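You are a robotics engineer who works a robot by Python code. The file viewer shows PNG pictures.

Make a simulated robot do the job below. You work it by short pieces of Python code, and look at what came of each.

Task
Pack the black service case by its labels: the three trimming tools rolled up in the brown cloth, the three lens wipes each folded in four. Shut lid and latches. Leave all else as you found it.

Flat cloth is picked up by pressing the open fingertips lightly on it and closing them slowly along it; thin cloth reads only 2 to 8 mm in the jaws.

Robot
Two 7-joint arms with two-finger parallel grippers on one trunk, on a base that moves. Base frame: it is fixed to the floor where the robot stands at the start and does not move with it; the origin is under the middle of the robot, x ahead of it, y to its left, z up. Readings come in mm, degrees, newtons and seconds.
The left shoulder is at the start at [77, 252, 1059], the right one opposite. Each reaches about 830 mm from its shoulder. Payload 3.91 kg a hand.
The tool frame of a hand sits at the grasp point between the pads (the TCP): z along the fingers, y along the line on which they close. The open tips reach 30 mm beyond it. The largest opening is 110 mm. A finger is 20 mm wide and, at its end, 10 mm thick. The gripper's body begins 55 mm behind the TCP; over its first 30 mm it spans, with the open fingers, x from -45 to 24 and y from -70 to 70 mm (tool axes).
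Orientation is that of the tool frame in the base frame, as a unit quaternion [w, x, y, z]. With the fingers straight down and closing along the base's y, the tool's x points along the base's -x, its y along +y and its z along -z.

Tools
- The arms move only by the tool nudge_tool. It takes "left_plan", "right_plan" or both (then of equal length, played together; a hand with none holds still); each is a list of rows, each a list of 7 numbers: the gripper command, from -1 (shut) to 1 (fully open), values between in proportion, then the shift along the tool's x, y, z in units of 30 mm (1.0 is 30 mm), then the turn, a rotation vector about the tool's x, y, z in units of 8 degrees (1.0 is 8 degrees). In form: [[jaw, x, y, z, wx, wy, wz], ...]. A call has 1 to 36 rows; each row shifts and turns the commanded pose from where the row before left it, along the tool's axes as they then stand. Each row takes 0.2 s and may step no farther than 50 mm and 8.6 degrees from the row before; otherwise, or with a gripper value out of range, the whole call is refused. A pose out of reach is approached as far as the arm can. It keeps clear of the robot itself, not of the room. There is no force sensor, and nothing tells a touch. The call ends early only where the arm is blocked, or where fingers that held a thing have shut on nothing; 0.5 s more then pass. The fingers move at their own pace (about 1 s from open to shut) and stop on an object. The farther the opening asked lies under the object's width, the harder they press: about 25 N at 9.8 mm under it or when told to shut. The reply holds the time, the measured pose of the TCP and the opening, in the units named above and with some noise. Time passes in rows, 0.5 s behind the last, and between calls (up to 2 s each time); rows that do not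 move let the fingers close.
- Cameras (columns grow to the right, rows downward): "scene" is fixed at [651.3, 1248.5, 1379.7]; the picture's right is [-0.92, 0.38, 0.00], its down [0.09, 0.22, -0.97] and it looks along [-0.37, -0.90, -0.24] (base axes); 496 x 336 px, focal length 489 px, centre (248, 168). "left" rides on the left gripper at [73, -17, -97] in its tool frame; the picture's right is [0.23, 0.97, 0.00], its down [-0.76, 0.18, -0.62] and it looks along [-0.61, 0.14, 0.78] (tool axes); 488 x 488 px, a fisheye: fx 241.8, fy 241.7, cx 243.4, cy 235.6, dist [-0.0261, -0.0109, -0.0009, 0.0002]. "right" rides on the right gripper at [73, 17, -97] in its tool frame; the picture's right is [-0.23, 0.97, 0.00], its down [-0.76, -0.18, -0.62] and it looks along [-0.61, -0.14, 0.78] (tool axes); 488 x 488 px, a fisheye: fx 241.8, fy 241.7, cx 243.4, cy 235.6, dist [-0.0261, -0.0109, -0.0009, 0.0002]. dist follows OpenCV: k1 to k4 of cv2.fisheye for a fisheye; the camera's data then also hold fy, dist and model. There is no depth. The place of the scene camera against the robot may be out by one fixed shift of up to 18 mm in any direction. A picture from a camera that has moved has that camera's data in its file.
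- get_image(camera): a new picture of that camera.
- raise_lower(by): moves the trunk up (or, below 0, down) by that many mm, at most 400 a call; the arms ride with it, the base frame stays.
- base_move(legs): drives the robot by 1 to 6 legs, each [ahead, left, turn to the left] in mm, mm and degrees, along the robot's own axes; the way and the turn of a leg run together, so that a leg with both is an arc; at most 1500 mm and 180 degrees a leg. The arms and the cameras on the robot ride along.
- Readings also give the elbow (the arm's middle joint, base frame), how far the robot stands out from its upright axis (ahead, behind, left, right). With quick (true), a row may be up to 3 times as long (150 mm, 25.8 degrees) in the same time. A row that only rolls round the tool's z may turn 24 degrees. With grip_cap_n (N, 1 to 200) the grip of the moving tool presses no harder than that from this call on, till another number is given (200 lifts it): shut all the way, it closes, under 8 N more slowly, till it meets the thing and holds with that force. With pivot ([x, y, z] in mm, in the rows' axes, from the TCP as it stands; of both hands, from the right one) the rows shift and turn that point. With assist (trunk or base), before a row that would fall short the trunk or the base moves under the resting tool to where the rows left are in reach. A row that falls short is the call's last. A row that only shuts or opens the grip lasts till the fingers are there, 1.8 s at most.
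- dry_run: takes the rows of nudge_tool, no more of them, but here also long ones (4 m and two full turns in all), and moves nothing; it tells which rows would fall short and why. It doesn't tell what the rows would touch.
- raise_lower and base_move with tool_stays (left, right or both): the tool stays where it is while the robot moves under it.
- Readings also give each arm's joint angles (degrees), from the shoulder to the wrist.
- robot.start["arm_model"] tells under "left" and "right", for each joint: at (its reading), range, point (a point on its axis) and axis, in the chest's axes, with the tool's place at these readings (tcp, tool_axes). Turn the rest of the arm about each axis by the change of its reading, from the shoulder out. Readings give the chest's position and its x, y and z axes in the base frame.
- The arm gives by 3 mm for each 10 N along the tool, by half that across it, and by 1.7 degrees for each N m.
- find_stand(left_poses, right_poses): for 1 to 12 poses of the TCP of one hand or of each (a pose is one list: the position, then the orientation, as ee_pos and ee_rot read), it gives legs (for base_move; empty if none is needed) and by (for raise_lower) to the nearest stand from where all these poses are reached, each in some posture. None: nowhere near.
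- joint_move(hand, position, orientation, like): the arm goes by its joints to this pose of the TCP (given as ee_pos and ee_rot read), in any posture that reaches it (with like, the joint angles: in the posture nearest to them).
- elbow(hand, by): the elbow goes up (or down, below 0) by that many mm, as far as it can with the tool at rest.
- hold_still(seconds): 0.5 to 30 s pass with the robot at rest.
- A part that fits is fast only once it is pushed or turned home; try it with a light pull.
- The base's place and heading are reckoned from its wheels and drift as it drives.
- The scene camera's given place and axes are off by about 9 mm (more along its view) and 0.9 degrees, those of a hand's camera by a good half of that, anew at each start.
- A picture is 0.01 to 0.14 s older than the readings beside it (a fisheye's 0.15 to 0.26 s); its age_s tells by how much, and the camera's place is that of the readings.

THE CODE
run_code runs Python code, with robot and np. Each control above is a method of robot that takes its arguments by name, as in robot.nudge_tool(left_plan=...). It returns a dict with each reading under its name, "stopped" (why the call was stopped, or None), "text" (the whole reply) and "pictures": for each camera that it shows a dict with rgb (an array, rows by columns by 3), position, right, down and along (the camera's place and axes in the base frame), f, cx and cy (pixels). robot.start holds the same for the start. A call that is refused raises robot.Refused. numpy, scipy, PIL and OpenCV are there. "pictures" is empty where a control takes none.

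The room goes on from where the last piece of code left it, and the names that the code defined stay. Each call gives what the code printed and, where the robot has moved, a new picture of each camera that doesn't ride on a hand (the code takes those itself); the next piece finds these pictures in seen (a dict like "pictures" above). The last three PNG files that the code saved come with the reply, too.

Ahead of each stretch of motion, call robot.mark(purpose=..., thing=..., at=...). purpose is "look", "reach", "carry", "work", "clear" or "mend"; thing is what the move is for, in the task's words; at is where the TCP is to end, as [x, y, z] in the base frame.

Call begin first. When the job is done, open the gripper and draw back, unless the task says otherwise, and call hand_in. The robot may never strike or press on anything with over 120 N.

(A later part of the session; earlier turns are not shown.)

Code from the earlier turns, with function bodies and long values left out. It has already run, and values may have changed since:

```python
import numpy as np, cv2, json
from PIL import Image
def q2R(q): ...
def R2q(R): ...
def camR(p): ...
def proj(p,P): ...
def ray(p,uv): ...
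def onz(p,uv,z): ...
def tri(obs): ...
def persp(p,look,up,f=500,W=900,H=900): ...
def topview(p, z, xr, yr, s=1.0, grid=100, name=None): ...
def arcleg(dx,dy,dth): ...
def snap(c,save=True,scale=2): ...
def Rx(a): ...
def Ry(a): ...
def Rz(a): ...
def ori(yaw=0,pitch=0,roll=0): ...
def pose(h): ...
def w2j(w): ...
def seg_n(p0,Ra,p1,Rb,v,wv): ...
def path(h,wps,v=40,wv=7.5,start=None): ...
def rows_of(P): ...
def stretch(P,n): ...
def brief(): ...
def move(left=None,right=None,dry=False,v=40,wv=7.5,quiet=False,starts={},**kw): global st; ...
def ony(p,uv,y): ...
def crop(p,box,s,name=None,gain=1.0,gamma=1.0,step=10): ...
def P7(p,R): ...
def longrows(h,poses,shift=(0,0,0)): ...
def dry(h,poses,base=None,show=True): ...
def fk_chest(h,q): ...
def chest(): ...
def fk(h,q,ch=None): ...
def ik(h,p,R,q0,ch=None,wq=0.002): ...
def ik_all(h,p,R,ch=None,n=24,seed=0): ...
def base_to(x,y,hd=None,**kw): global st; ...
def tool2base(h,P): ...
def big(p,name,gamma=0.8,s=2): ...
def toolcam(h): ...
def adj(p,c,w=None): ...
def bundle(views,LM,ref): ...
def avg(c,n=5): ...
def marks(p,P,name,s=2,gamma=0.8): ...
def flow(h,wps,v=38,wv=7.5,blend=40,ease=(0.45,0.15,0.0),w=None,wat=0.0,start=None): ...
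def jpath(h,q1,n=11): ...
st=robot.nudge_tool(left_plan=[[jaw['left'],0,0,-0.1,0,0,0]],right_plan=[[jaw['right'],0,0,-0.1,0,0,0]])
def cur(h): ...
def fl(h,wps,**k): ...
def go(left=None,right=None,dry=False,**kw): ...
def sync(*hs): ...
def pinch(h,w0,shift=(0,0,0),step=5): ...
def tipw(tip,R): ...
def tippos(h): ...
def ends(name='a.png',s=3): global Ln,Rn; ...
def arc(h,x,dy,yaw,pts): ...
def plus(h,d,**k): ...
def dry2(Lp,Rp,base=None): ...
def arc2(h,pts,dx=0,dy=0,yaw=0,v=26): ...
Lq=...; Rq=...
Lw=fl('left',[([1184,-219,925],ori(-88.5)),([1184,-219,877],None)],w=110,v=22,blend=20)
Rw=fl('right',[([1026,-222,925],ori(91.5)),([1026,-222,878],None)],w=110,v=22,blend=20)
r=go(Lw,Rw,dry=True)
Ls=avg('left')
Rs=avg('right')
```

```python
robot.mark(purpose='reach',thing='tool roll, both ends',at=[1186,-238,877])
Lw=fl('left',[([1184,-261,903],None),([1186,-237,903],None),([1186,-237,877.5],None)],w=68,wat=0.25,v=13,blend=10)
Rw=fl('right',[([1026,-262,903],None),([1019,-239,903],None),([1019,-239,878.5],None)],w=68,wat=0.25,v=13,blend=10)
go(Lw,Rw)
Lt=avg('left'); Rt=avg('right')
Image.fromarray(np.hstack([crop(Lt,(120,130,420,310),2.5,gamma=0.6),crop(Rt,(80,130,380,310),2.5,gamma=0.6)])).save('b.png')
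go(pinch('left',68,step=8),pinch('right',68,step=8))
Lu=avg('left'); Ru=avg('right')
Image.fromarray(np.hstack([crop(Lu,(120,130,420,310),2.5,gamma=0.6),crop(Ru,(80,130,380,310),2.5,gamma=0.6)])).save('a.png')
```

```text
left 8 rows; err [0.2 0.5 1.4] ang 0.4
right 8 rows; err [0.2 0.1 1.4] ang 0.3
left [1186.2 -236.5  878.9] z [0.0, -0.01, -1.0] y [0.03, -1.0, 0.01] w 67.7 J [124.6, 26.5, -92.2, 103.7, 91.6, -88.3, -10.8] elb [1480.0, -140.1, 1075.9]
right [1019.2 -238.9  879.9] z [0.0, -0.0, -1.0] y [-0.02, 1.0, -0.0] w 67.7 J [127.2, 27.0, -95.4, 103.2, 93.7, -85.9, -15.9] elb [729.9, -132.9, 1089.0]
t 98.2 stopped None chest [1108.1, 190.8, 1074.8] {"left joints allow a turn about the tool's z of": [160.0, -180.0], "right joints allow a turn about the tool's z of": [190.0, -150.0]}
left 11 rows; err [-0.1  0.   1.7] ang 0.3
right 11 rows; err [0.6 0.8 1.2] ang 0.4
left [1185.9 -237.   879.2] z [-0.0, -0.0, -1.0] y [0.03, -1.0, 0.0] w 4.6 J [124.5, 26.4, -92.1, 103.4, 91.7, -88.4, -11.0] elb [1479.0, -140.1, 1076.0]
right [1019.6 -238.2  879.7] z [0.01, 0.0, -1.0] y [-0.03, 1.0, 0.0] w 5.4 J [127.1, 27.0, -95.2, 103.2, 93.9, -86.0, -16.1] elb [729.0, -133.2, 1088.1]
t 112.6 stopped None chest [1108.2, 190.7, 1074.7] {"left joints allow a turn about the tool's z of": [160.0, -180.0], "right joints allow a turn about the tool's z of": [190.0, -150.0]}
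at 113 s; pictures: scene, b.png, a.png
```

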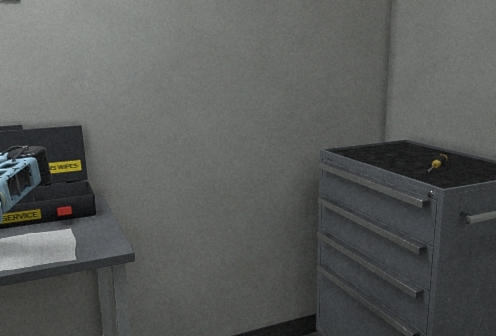

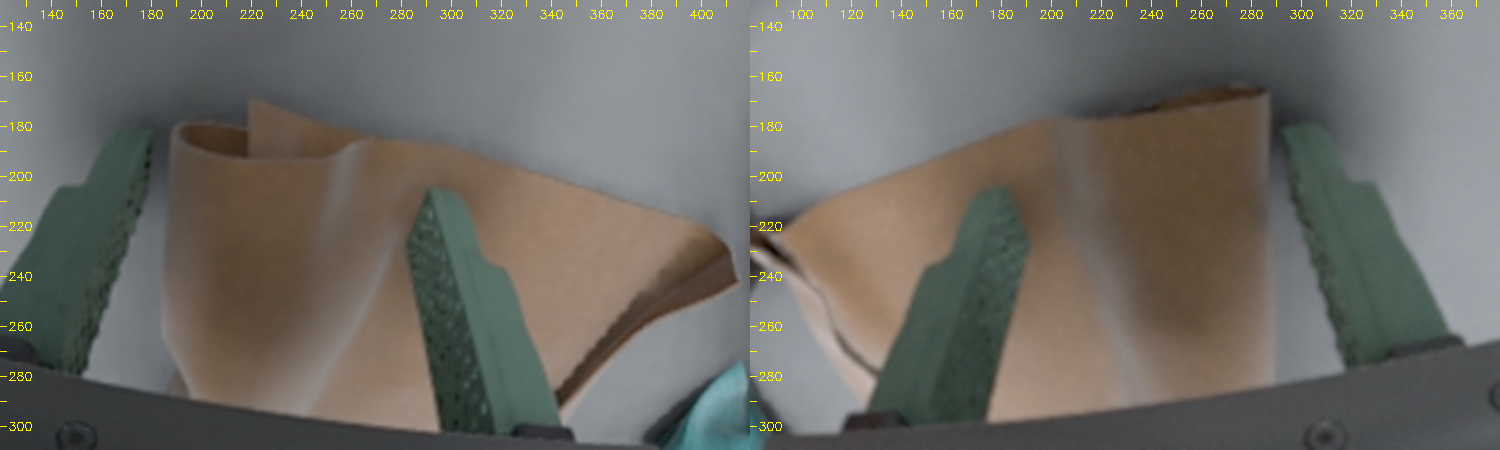

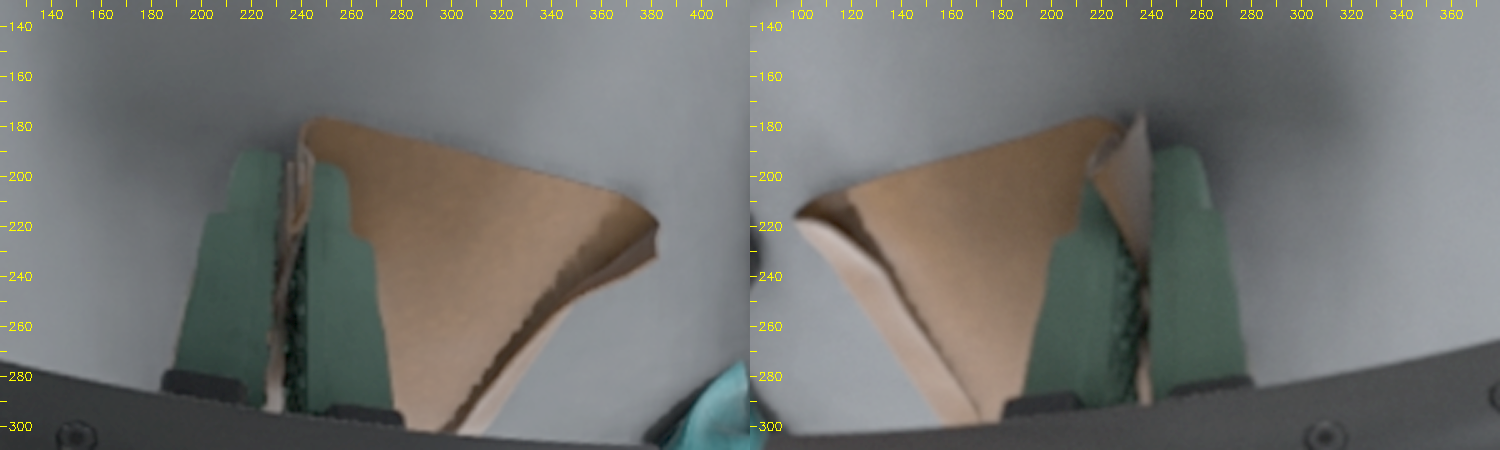

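```python
robot.mark(purpose='work',thing='tool roll, wind the tail under',at=[1186,-250,882])
pts=[(1186,-228,880,0),(1186,-165,955,0)]
Lw=arc2('left',pts,0,0,-88.5,v=16); Rw=arc2('right',pts,-166,-2,91.5,v=16)
r=go(Lw,Rw,dry=True)
if 'every row' in r['text']:
    go(Lw,Rw); Lv=avg('left',2); Rv=avg('right',2); big(Lv,'left.png'); big(Rv,'right.png')
```

```text
11 rows; every row is in reach
left 11 rows; err [0.7 0.5 0.2] ang 0.3
right 11 rows; err [0.5 0.4 0.6] ang 0.3
left [1186.7 -164.5  985.2] z [0.0, -0.0, -1.0] y [0.02, -1.0, 0.0] w 4.6 J [134.6, 28.4, -83.8, 115.2, 105.1, -96.3, -0.1] elb [1490.1, -128.0, 1134.0]
right [1020.5 -166.6  985.6] z [0.0, 0.0, -1.0] y [-0.02, 1.0, 0.0] w 5.3 J [137.5, 29.4, -87.1, 114.8, 106.8, -93.6, -5.4] elb [717.0, -117.0, 1146.9]
t 115.1 stopped None chest [1108.2, 190.6, 1075.1] {"left joints allow a turn about the tool's z of": [170.0, -180.0], "right joints allow a turn about the tool's z of": [190.0, -170.0]}
at 115 s; pictures: scene, left.png, right.png
```

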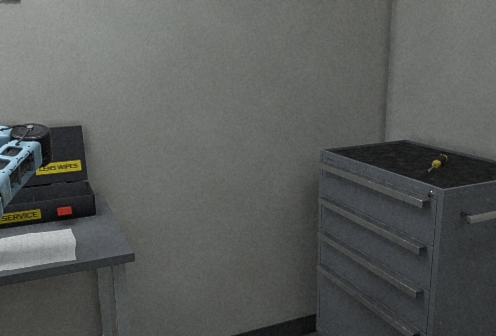

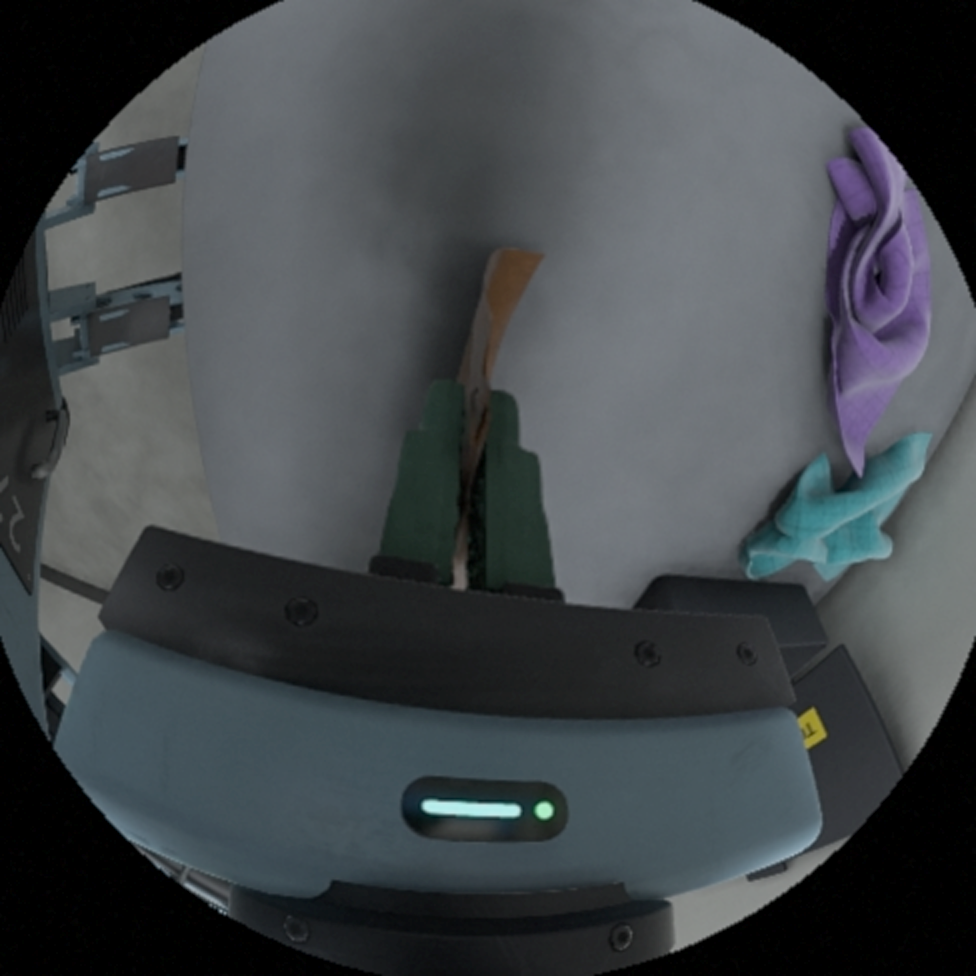

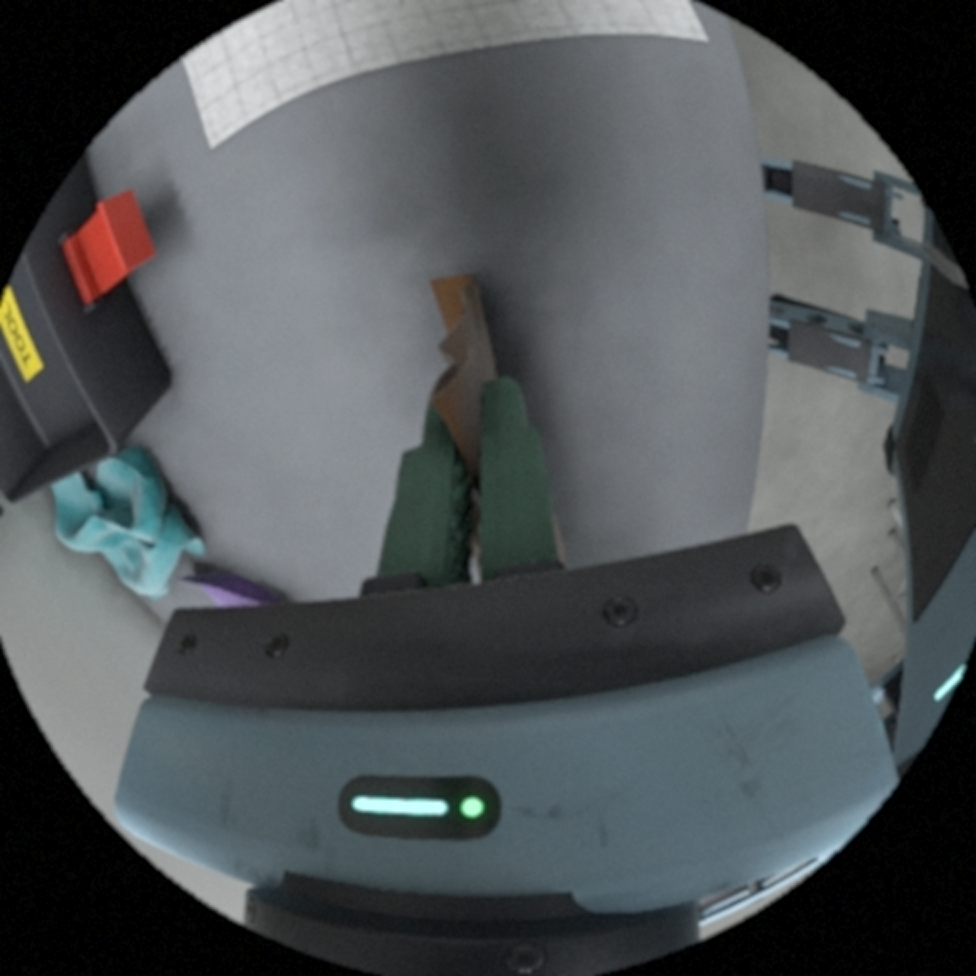

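```python
pts=[(1186,-205,940,-14),(1186,-262,895,-40),(1186,-295,865,-60)]
Lw=arc2('left',pts,0,0,-88.5,v=18); Rw=arc2('right',pts,-166,-3,91.5,v=18)
r=go(Lw,Rw,dry=True)
if 'every row' in r['text']:
    go(Lw,Rw); Lx=avg('left',2); Rx_=avg('right',2); big(Lx,'left.png'); big(Rx_,'right.png')
```

```text
11 rows; every row is in reach
left 11 rows; err [0.  0.1 1. ] ang 0.4
right 11 rows; err [0.8 0.8 0.8] ang 0.3
left [1186.  -268.9  881. ] z [-0.01, -0.86, -0.5] y [0.03, -0.5, 0.86] w 4.6 J [125.4, 25.9, -110.8, 127.4, 22.7, -91.7, 22.7] elb [1478.2, -141.2, 1072.1]
right [1020.8 -271.2  880.8] z [0.0, -0.86, -0.5] y [-0.03, 0.5, -0.86] w 5.1 J [127.9, 26.1, -113.3, 127.3, 23.4, -89.3, 20.9] elb [732.1, -134.1, 1083.9]
t 117.8 stopped None chest [1108.1, 190.6, 1075.0] {"left joints allow a turn about the tool's z of": [230.0, -240.0], "right joints allow a turn about the tool's z of": [250.0, -230.0]}
at 119 s; pictures: scene, left.png, right.png
```

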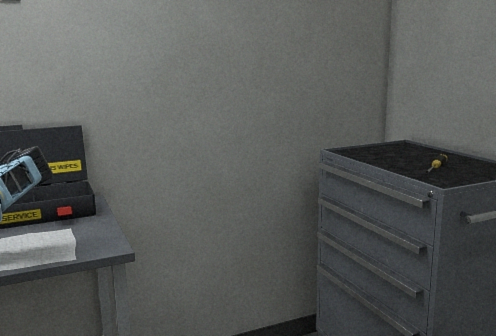

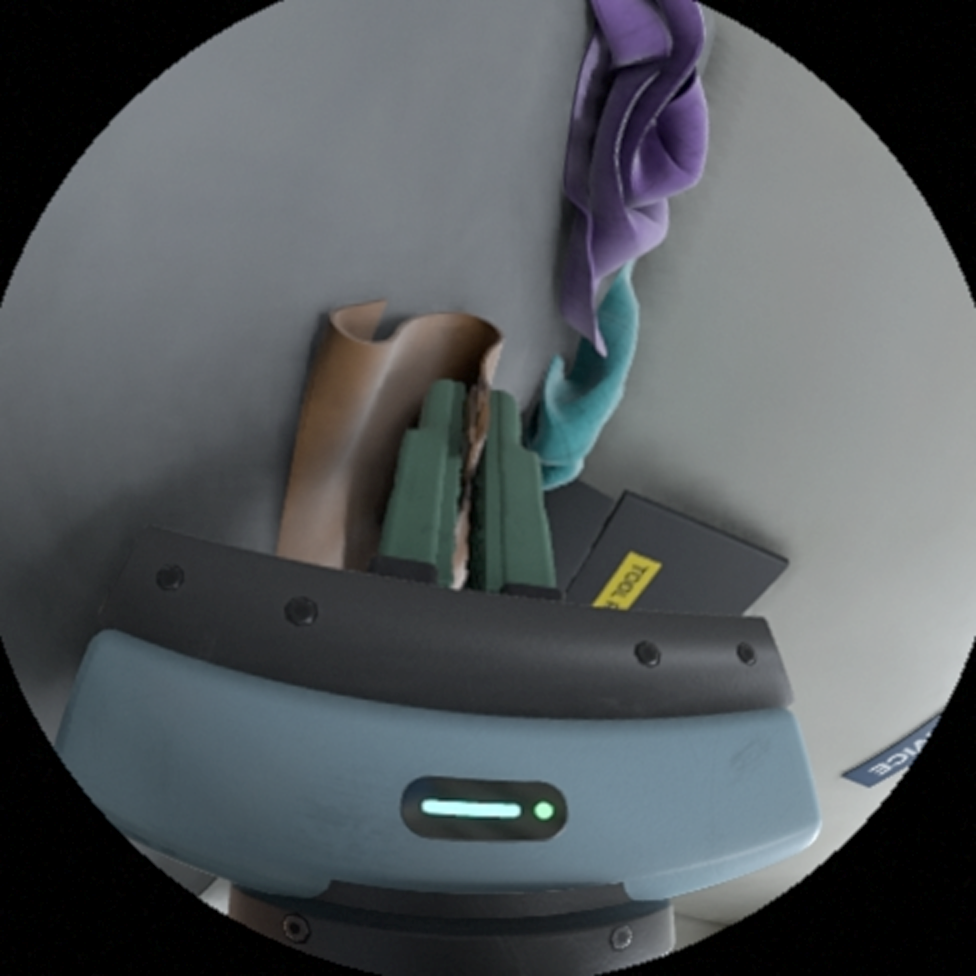

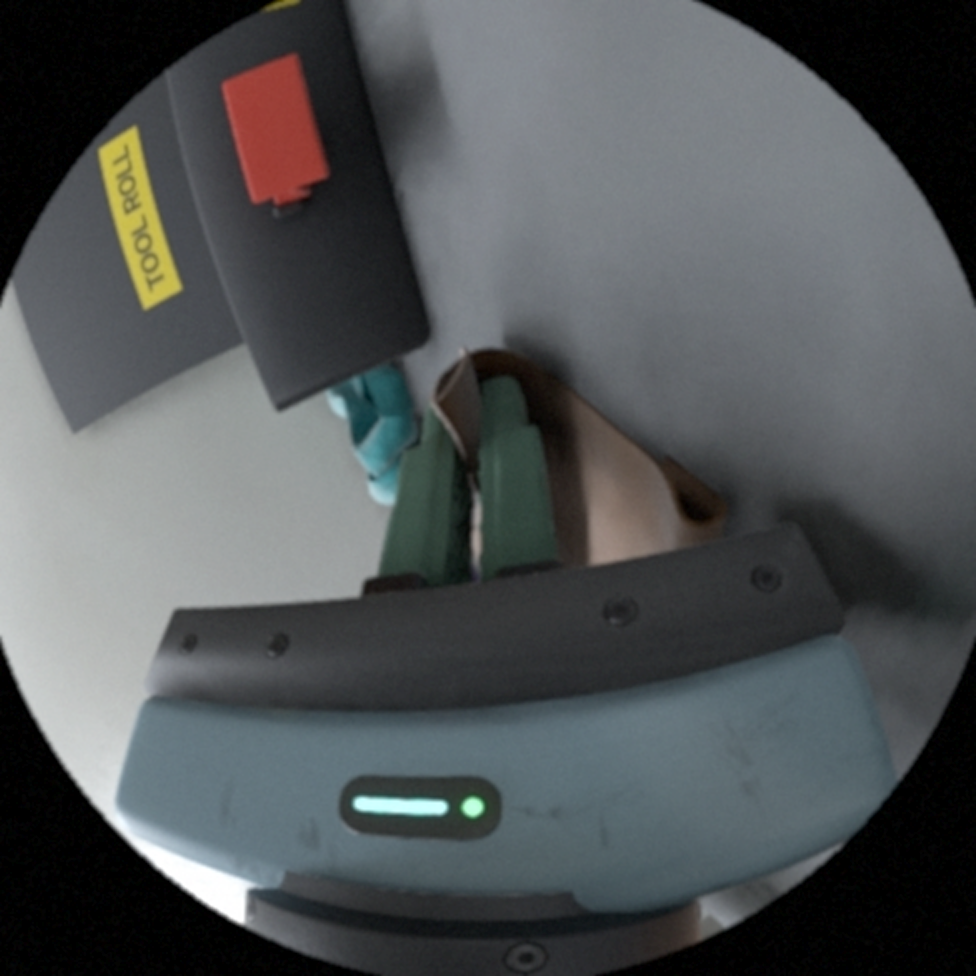

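```python
robot.mark(purpose='clear',thing='tool roll',at=[1225,-235,915])
go([plus('left',(0,0,4),w=17,n=2)],[plus('right',(0,0,4),w=17,n=2)],quiet=True)
pl,Rl=cur('left'); pr,Rr=cur('right')
Lw=fl('left',[(pl+[42,10,2],None),([1240,-250,925],Rx(-25)@ori(-88.5,15))],v=14,blend=12,w=60,wat=0.6)
Rw=fl('right',[(pr+[-42,10,2],None),([965,-245,925],Rx(-25)@ori(91.5,15))],v=14,blend=12,w=60,wat=0.6)
r=go(Lw,Rw,dry=True)
if 'every row' in r['text']:
    go(Lw,Rw); Ly=avg('left',3); Ry_=avg('right',3); big(Ly,'left.png'); big(Ry_,'right.png')
    Image.fromarray(np.hstack([topview(Ly,858,(970,1240),(-370,-190),2.6,50),topview(Ry_,858,(970,1240),(-370,-190),2.6,50)])).save('a.png')
```

```text
left 2 rows; err [-0.4  0.3  0.8] ang 0.4
right 2 rows; err [0.5 0.2 0.3] ang 0.4
11 rows; every row is in reach
left 11 rows; err [-0.1  0.3  0.3] ang 0.1
right 11 rows; err [-0.4  0.   0. ] ang 0.3
left [1239.9 -249.7  925.3] z [-0.26, -0.42, -0.87] y [0.03, -0.91, 0.42] w 59.7 J [136.7, 46.7, -101.8, 124.7, 74.9, -63.6, -8.3] elb [1580.0, -73.0, 1122.1]
right [ 964.6 -245.   925. ] z [0.26, -0.4, -0.88] y [-0.02, 0.91, -0.42] w 60.2 J [140.0, 47.3, -105.6, 124.9, 77.1, -61.0, -12.6] elb [629.1, -60.2, 1133.0]
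t 122.7 stopped None chest [1108.1, 190.8, 1075.6] {"left joints allow a turn about the tool's z of": [170.0, -180.0], "right joints allow a turn about the tool's z of": [190.0, -160.0]}
at 123 s; pictures: scene, left.png, right.png, a.png
```

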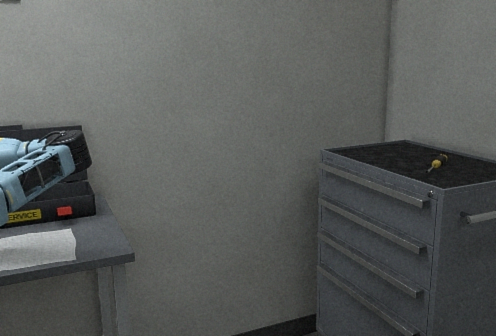

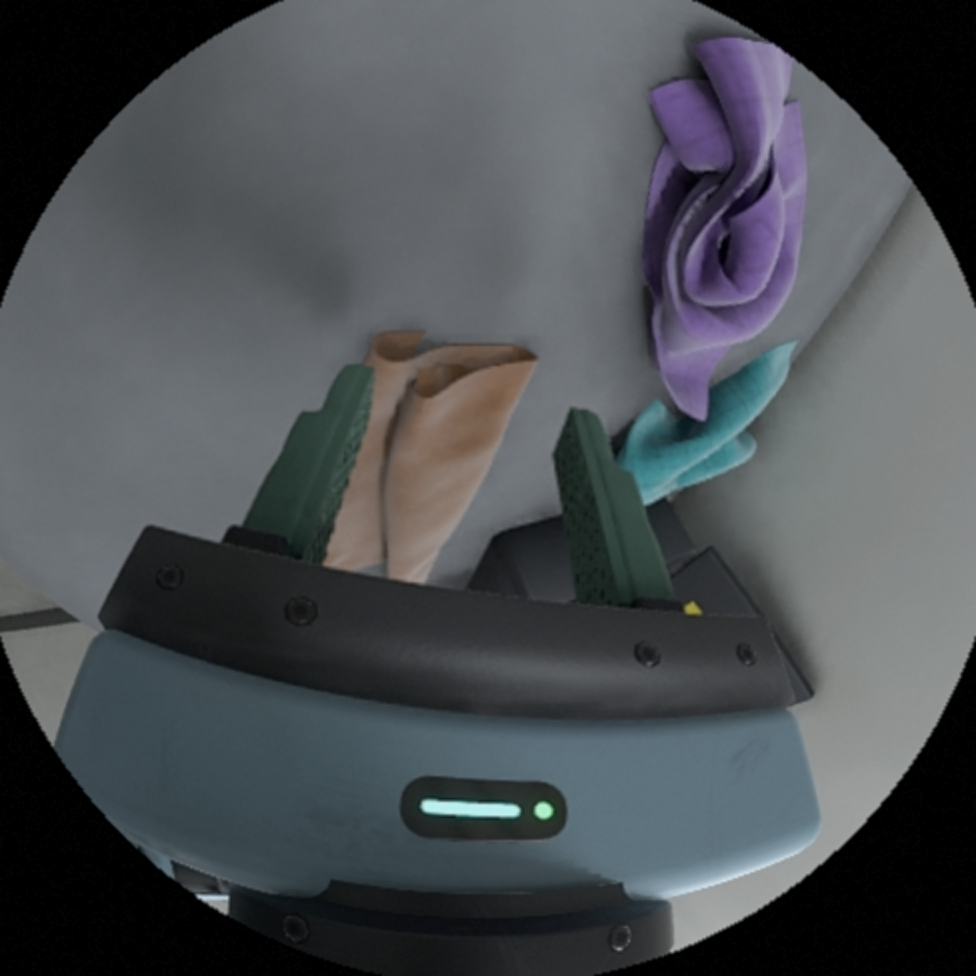

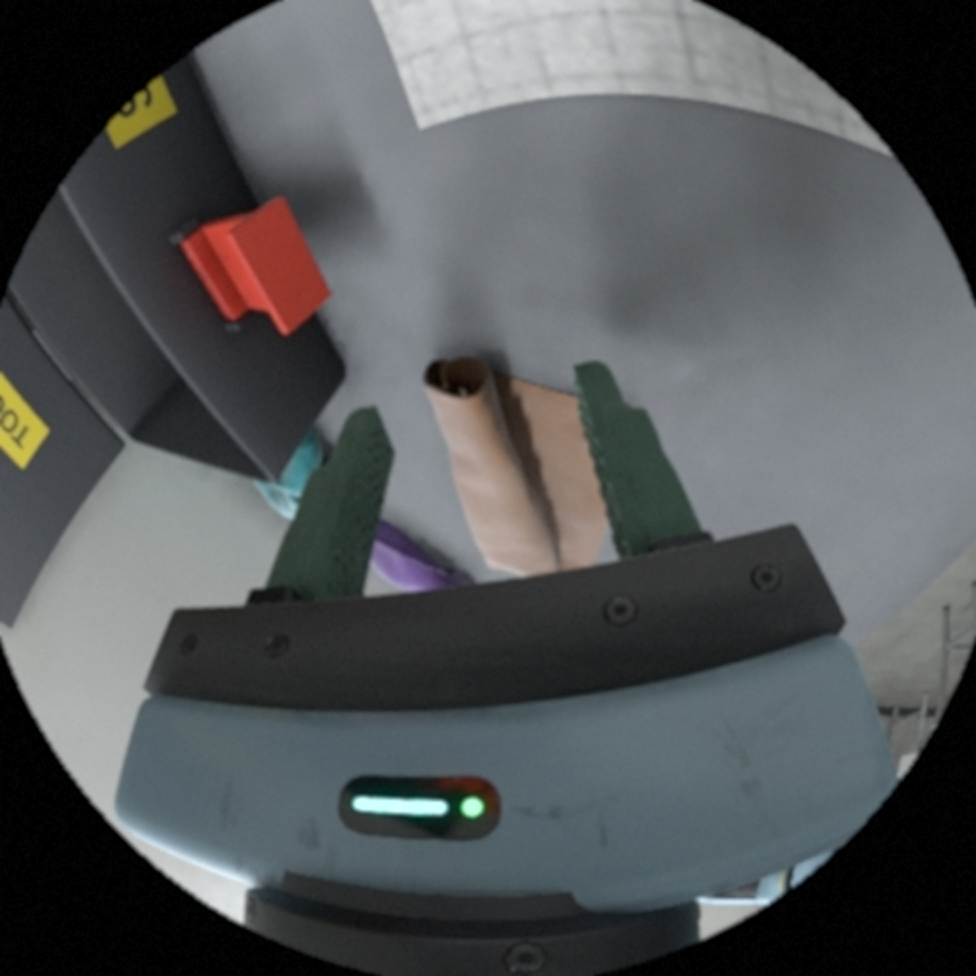

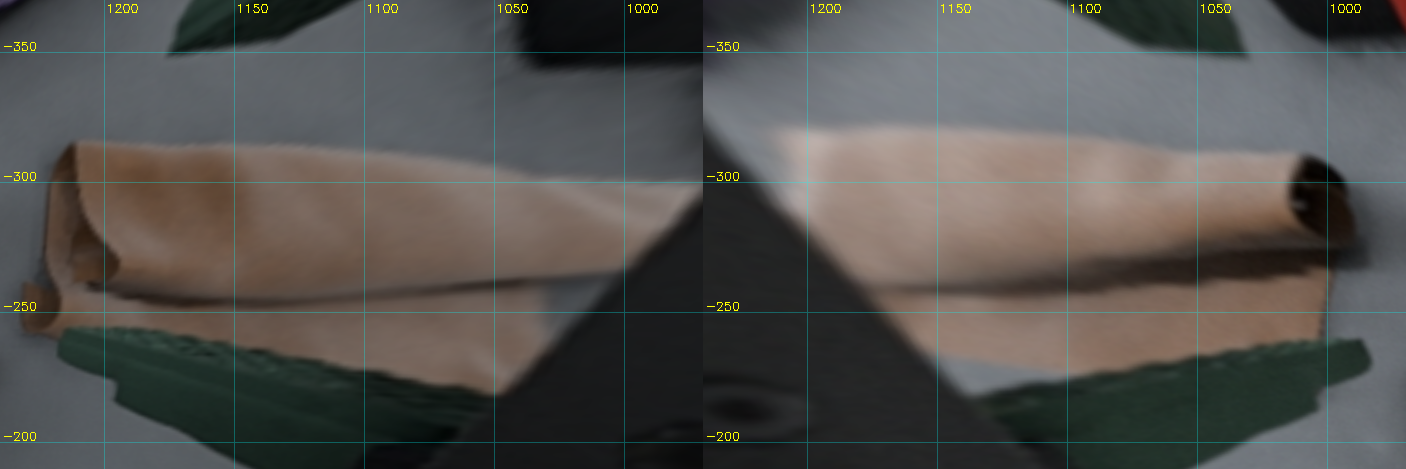

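```python
crop(Ly,(155,150,285,300),7,'a.png',gamma=0.7); crop(Ry_,(200,165,320,300),7,'b.png',gamma=0.6)
for nm,uv in [('edge corner',(212,167)),('loop near',(186,171)),('tail U far',(268,178)),('tube near',(207,193))]:
    print(nm,onz(Ly,uv,850),onz(Ly,uv,858))
for nm,uv in [('tube far',(213,188)),('tube near',(247,185)),('tail',(288,198))]:
    print(nm,onz(Ry_,uv,850),onz(Ry_,uv,862))
```

```text
edge corner [1222.2 -265.1  850. ] [1229.1 -261.6  858. ]
loop near [1220.4 -244.7  850. ] [1227.4 -242.4  858. ]
tail U far [1205.4 -321.1  850. ] [1213.3 -314.4  858. ]
tube near [1193.2 -265.2  850. ] [1201.9 -261.8  858. ]
tube far [1012.7 -314.6  850. ] [ 999.9 -304.3  862. ]
tube near [1003.4 -277.8  850. ] [ 991.4 -270.8  862. ]
tail [1011.8 -242.2  850. ] [ 999.1 -238.3  862. ]
at 123 s; pictures: a.png, b.png
```

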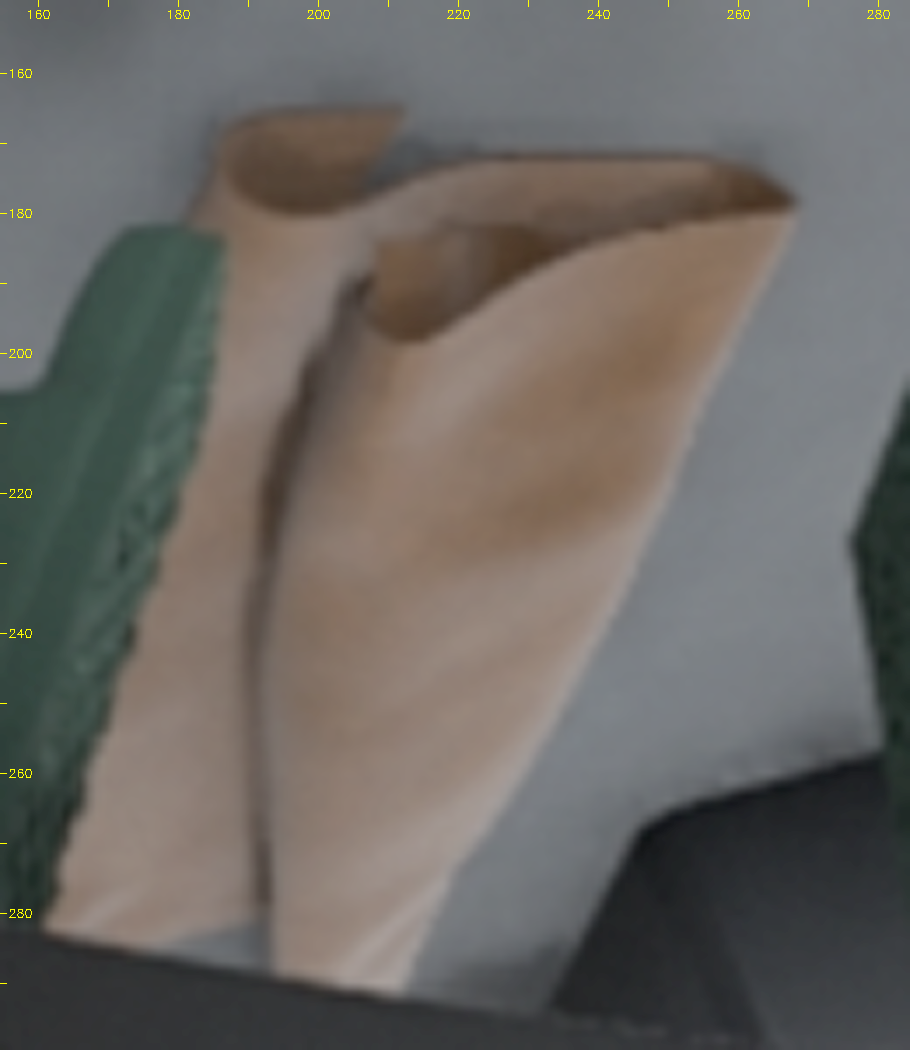

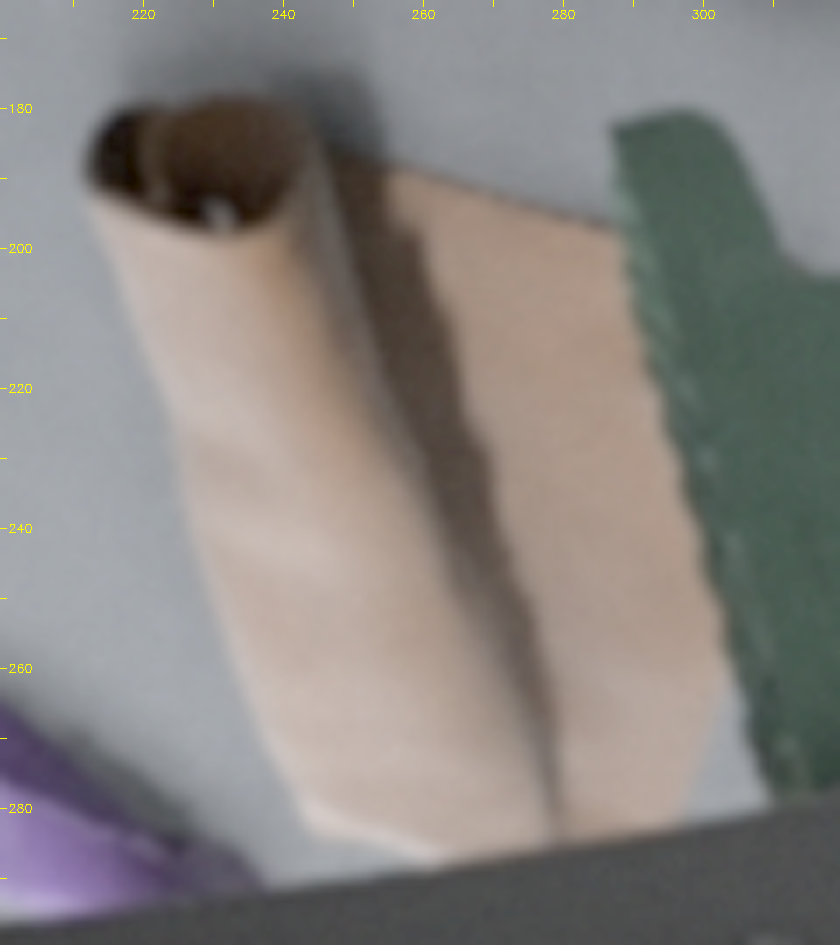

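```python
robot.mark(purpose='reach',thing='tool roll, both ends',at=[1185,-290,878])
Lw=fl('left',[([1186,-290,928],ori(-88.5)),([1186,-290,908],None)],w=76,v=20,blend=12)
Rw=fl('right',[([1020,-290,932],ori(91.5)),([1020,-290,912],None)],w=64,v=20,blend=12)
go(Lw,Rw); Lz=avg('left',3); Rz_=avg('right',3)
Image.fromarray(np.hstack([crop(Lz,(130,120,340,300),3.4,gamma=0.6),crop(Rz_,(150,120,360,300),3.4,gamma=0.6)])).save('b.png')
Image.fromarray(np.hstack([topview(Lz,858,(1060,1260),(-370,-190),3.5,50),topview(Rz_,860,(950,1150),(-370,-190),3.5,50)])).save('a.png')
```

```text
left 8 rows; err [0.4 0.3 0.3] ang 0.2
right 8 rows; err [ 0.5 -0.1  0.2] ang 0.2
left [1186.4 -289.7  908.3] z [0.0, 0.0, -1.0] y [0.02, -1.0, 0.0] w 75.7 J [134.2, 22.1, -101.0, 90.3, 101.2, -83.7, -21.8] elb [1455.9, -141.9, 1126.1]
right [1020.5 -290.1  912.2] z [0.0, -0.0, -1.0] y [-0.02, 1.0, -0.0] w 64.2 J [136.8, 22.1, -104.0, 90.1, 103.7, -81.7, -26.4] elb [756.0, -135.1, 1139.2]
t 124.4 stopped None chest [1108.1, 190.7, 1075.6] {"left joints allow a turn about the tool's z of": [150.0, -210.0], "right joints allow a turn about the tool's z of": [220.0, -140.0]}
at 124 s; pictures: scene, b.png, a.png
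```

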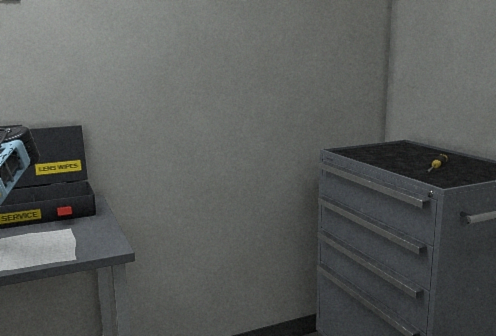

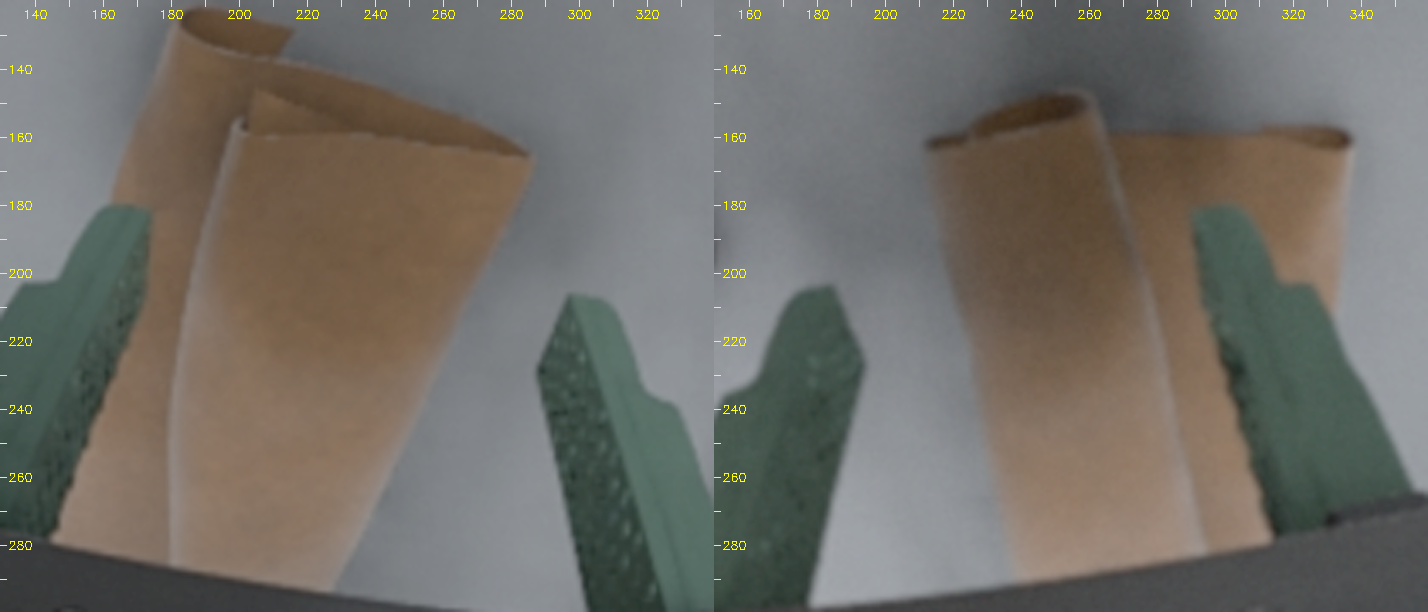

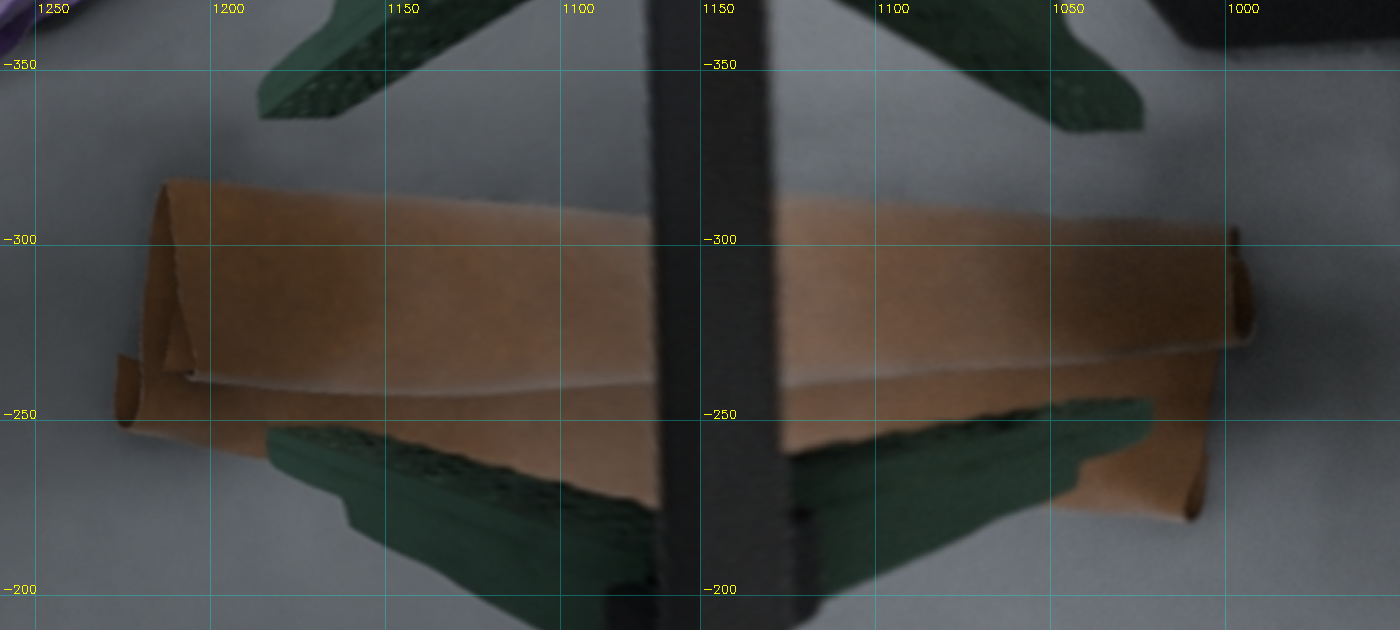

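```python
go(fl('left',[([1189,-289.5,878.5],None)],v=15),fl('right',[([1018,-289,879],None)],v=15))
go(pinch('left',76,step=9),pinch('right',64,step=7.5))
LA=avg('left',2); RA=avg('right',2)
Image.fromarray(np.hstack([crop(LA,(130,120,340,300),3.4,gamma=0.6),crop(RA,(150,120,360,300),3.4,gamma=0.6)])).save('b.png')
```

```text
left 5 rows; err [-0.1 -0.1  1.4] ang 0.1
right 5 rows; err [0.3 0.9 0.3] ang 0.3
left [1188.9 -289.6  879.9] z [0.0, 0.0, -1.0] y [0.02, -1.0, 0.0] w 75.5 J [131.4, 22.5, -102.0, 90.8, 98.6, -81.5, -21.5] elb [1458.0, -144.1, 1110.1]
right [1018.3 -288.1  879.3] z [0.0, -0.0, -1.0] y [-0.02, 1.0, -0.0] w 64.2 J [133.6, 22.5, -105.2, 91.2, 100.5, -79.0, -25.5] elb [753.0, -137.9, 1121.0]
t 125.5 stopped None chest [1108.1, 191.1, 1075.6] {"left joints allow a turn about the tool's z of": [150.0, -210.0], "right joints allow a turn about the tool's z of": [210.0, -140.0]}
left 11 rows; err [-0.4  1.   1.3] ang 0.1
right 11 rows; err [0.3 0.7 0.8] ang 0.3
left [1188.6 -288.5  879.8] z [0.0, 0.0, -1.0] y [0.02, -1.0, 0.0] w 6.6 J [131.3, 22.6, -101.9, 91.1, 98.4, -81.6, -21.2] elb [1458.0, -144.1, 1110.1]
right [1018.3 -288.3  879.8] z [-0.0, -0.0, -1.0] y [-0.02, 1.0, 0.0] w 9.0 J [133.6, 22.3, -105.1, 90.9, 100.6, -79.5, -25.6] elb [755.0, -138.2, 1121.3]
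t 139.0 stopped None chest [1108.1, 191.1, 1075.6] {"left joints allow a turn about the tool's z of": [150.0, -210.0], "right joints allow a turn about the tool's z of": [210.0, -140.0]}
at 139 s; pictures: scene, b.png
```

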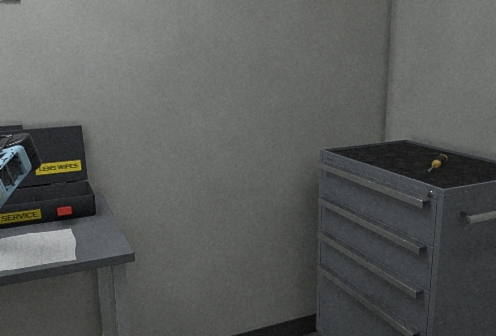

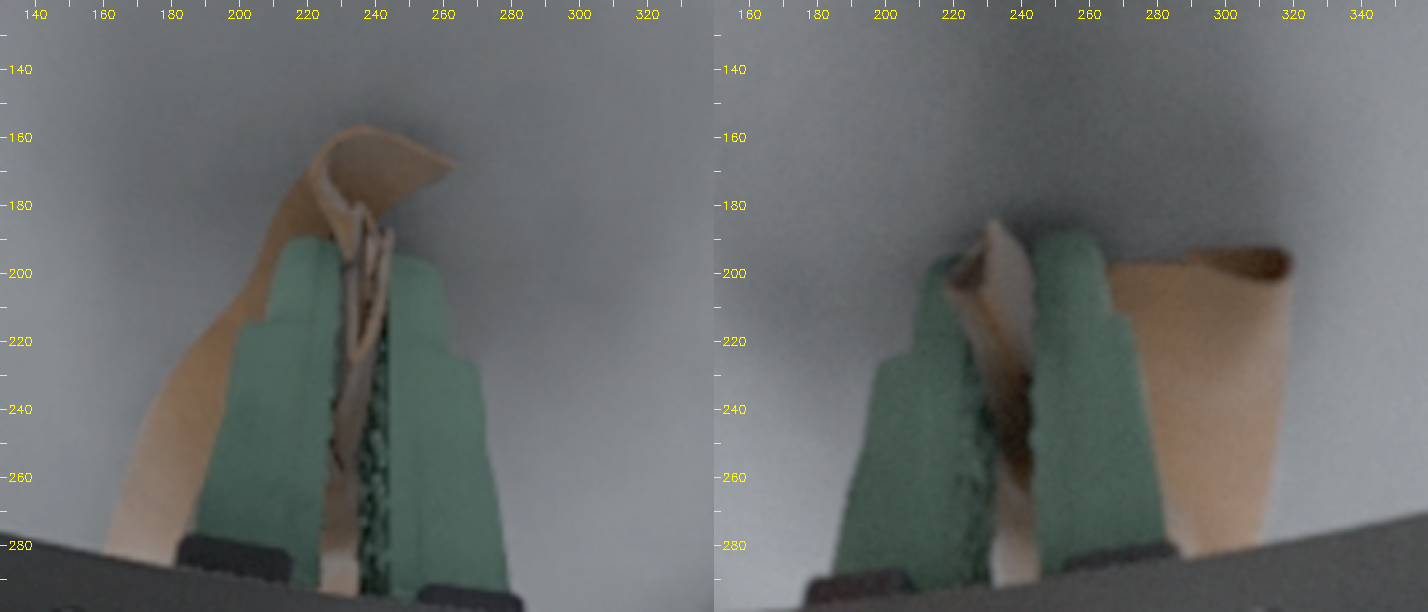

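```python
robot.mark(purpose='carry',thing='tool roll',at=[960,-490,890])
pts=[(1189,-286,890,0),(1189,-278,975,0)]
go(arc2('left',pts,0,0,-88.5,v=20),arc2('right',pts,-171,0,91.5,v=20))
if st['left_width']>3 and st['right_width']>3:
    base_to(883,250); sync()
    LB=avg('left',2); RB=avg('right',2); big(LB,'left.png',0.6); big(RB,'right.png',0.6)
    Image.fromarray(np.hstack([topview(LB,918,(700,1080),(-600,-250),1.9,50),topview(RB,918,(700,1080),(-600,-250),1.9,50)])).save('a.png')
```

```text
left 9 rows; err [ 0.2 -0.1  0.5] ang 0.3
right 9 rows; err [0.2 0.  0.7] ang 0.5
left [1189.2 -278.1 1005.5] z [0.0, -0.0, -1.0] y [0.03, -1.0, 0.0] w 6.1 J [142.6, 22.6, -94.7, 88.9, 108.4, -93.6, -21.9] elb [1458.0, -129.9, 1167.0]
right [1018.2 -278.  1005.7] z [-0.01, 0.0, -1.0] y [-0.02, 1.0, 0.0] w 8.6 J [145.0, 22.4, -98.2, 88.6, 110.6, -91.6, -26.8] elb [754.0, -121.1, 1177.8]
t 140.9 stopped None chest [1108.4, 189.7, 1070.3] {"left joints allow a turn about the tool's z of": [150.0, -210.0], "right joints allow a turn about the tool's z of": [210.0, -140.0]}
t: 156.5
left_ee_pos: [963.3, -282.1, 1005.3]
left_ee_rot: [0.001, 1.0, 0.014, 0.002]
left_width: 6.1
left_joint angles: [142.6, 22.6, -94.7, 89.0, 108.4, -93.6, -21.9]
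left_elbow: [1231.9, -134.1, 1167.2]
right_ee_pos: [792.4, -282.4, 1005.2]
right_ee_rot: [0.001, -0.012, 1.0, -0.001]
right_width: 8.6
right_joint angles: [144.9, 22.8, -98.0, 89.0, 110.5, -91.2, -26.7]
right_elbow: [527.0, -125.0, 1177.9]
trunk travel left (down, up): [-322.0, 192.0]
robot x, y, heading: [882.9, 247.5, -90.2]
stands out: [590.0, 310.0, 420.0, 430.0]
chest position: [881.8, 185.4, 1070.3]
chest axes: [[-0.0049, -0.8442, -0.536], [1.0, -0.0057, -0.0001], [-0.0029, -0.536, 0.8442]]
at 158 s; pictures: scene, left.png, right.png, a.png
```

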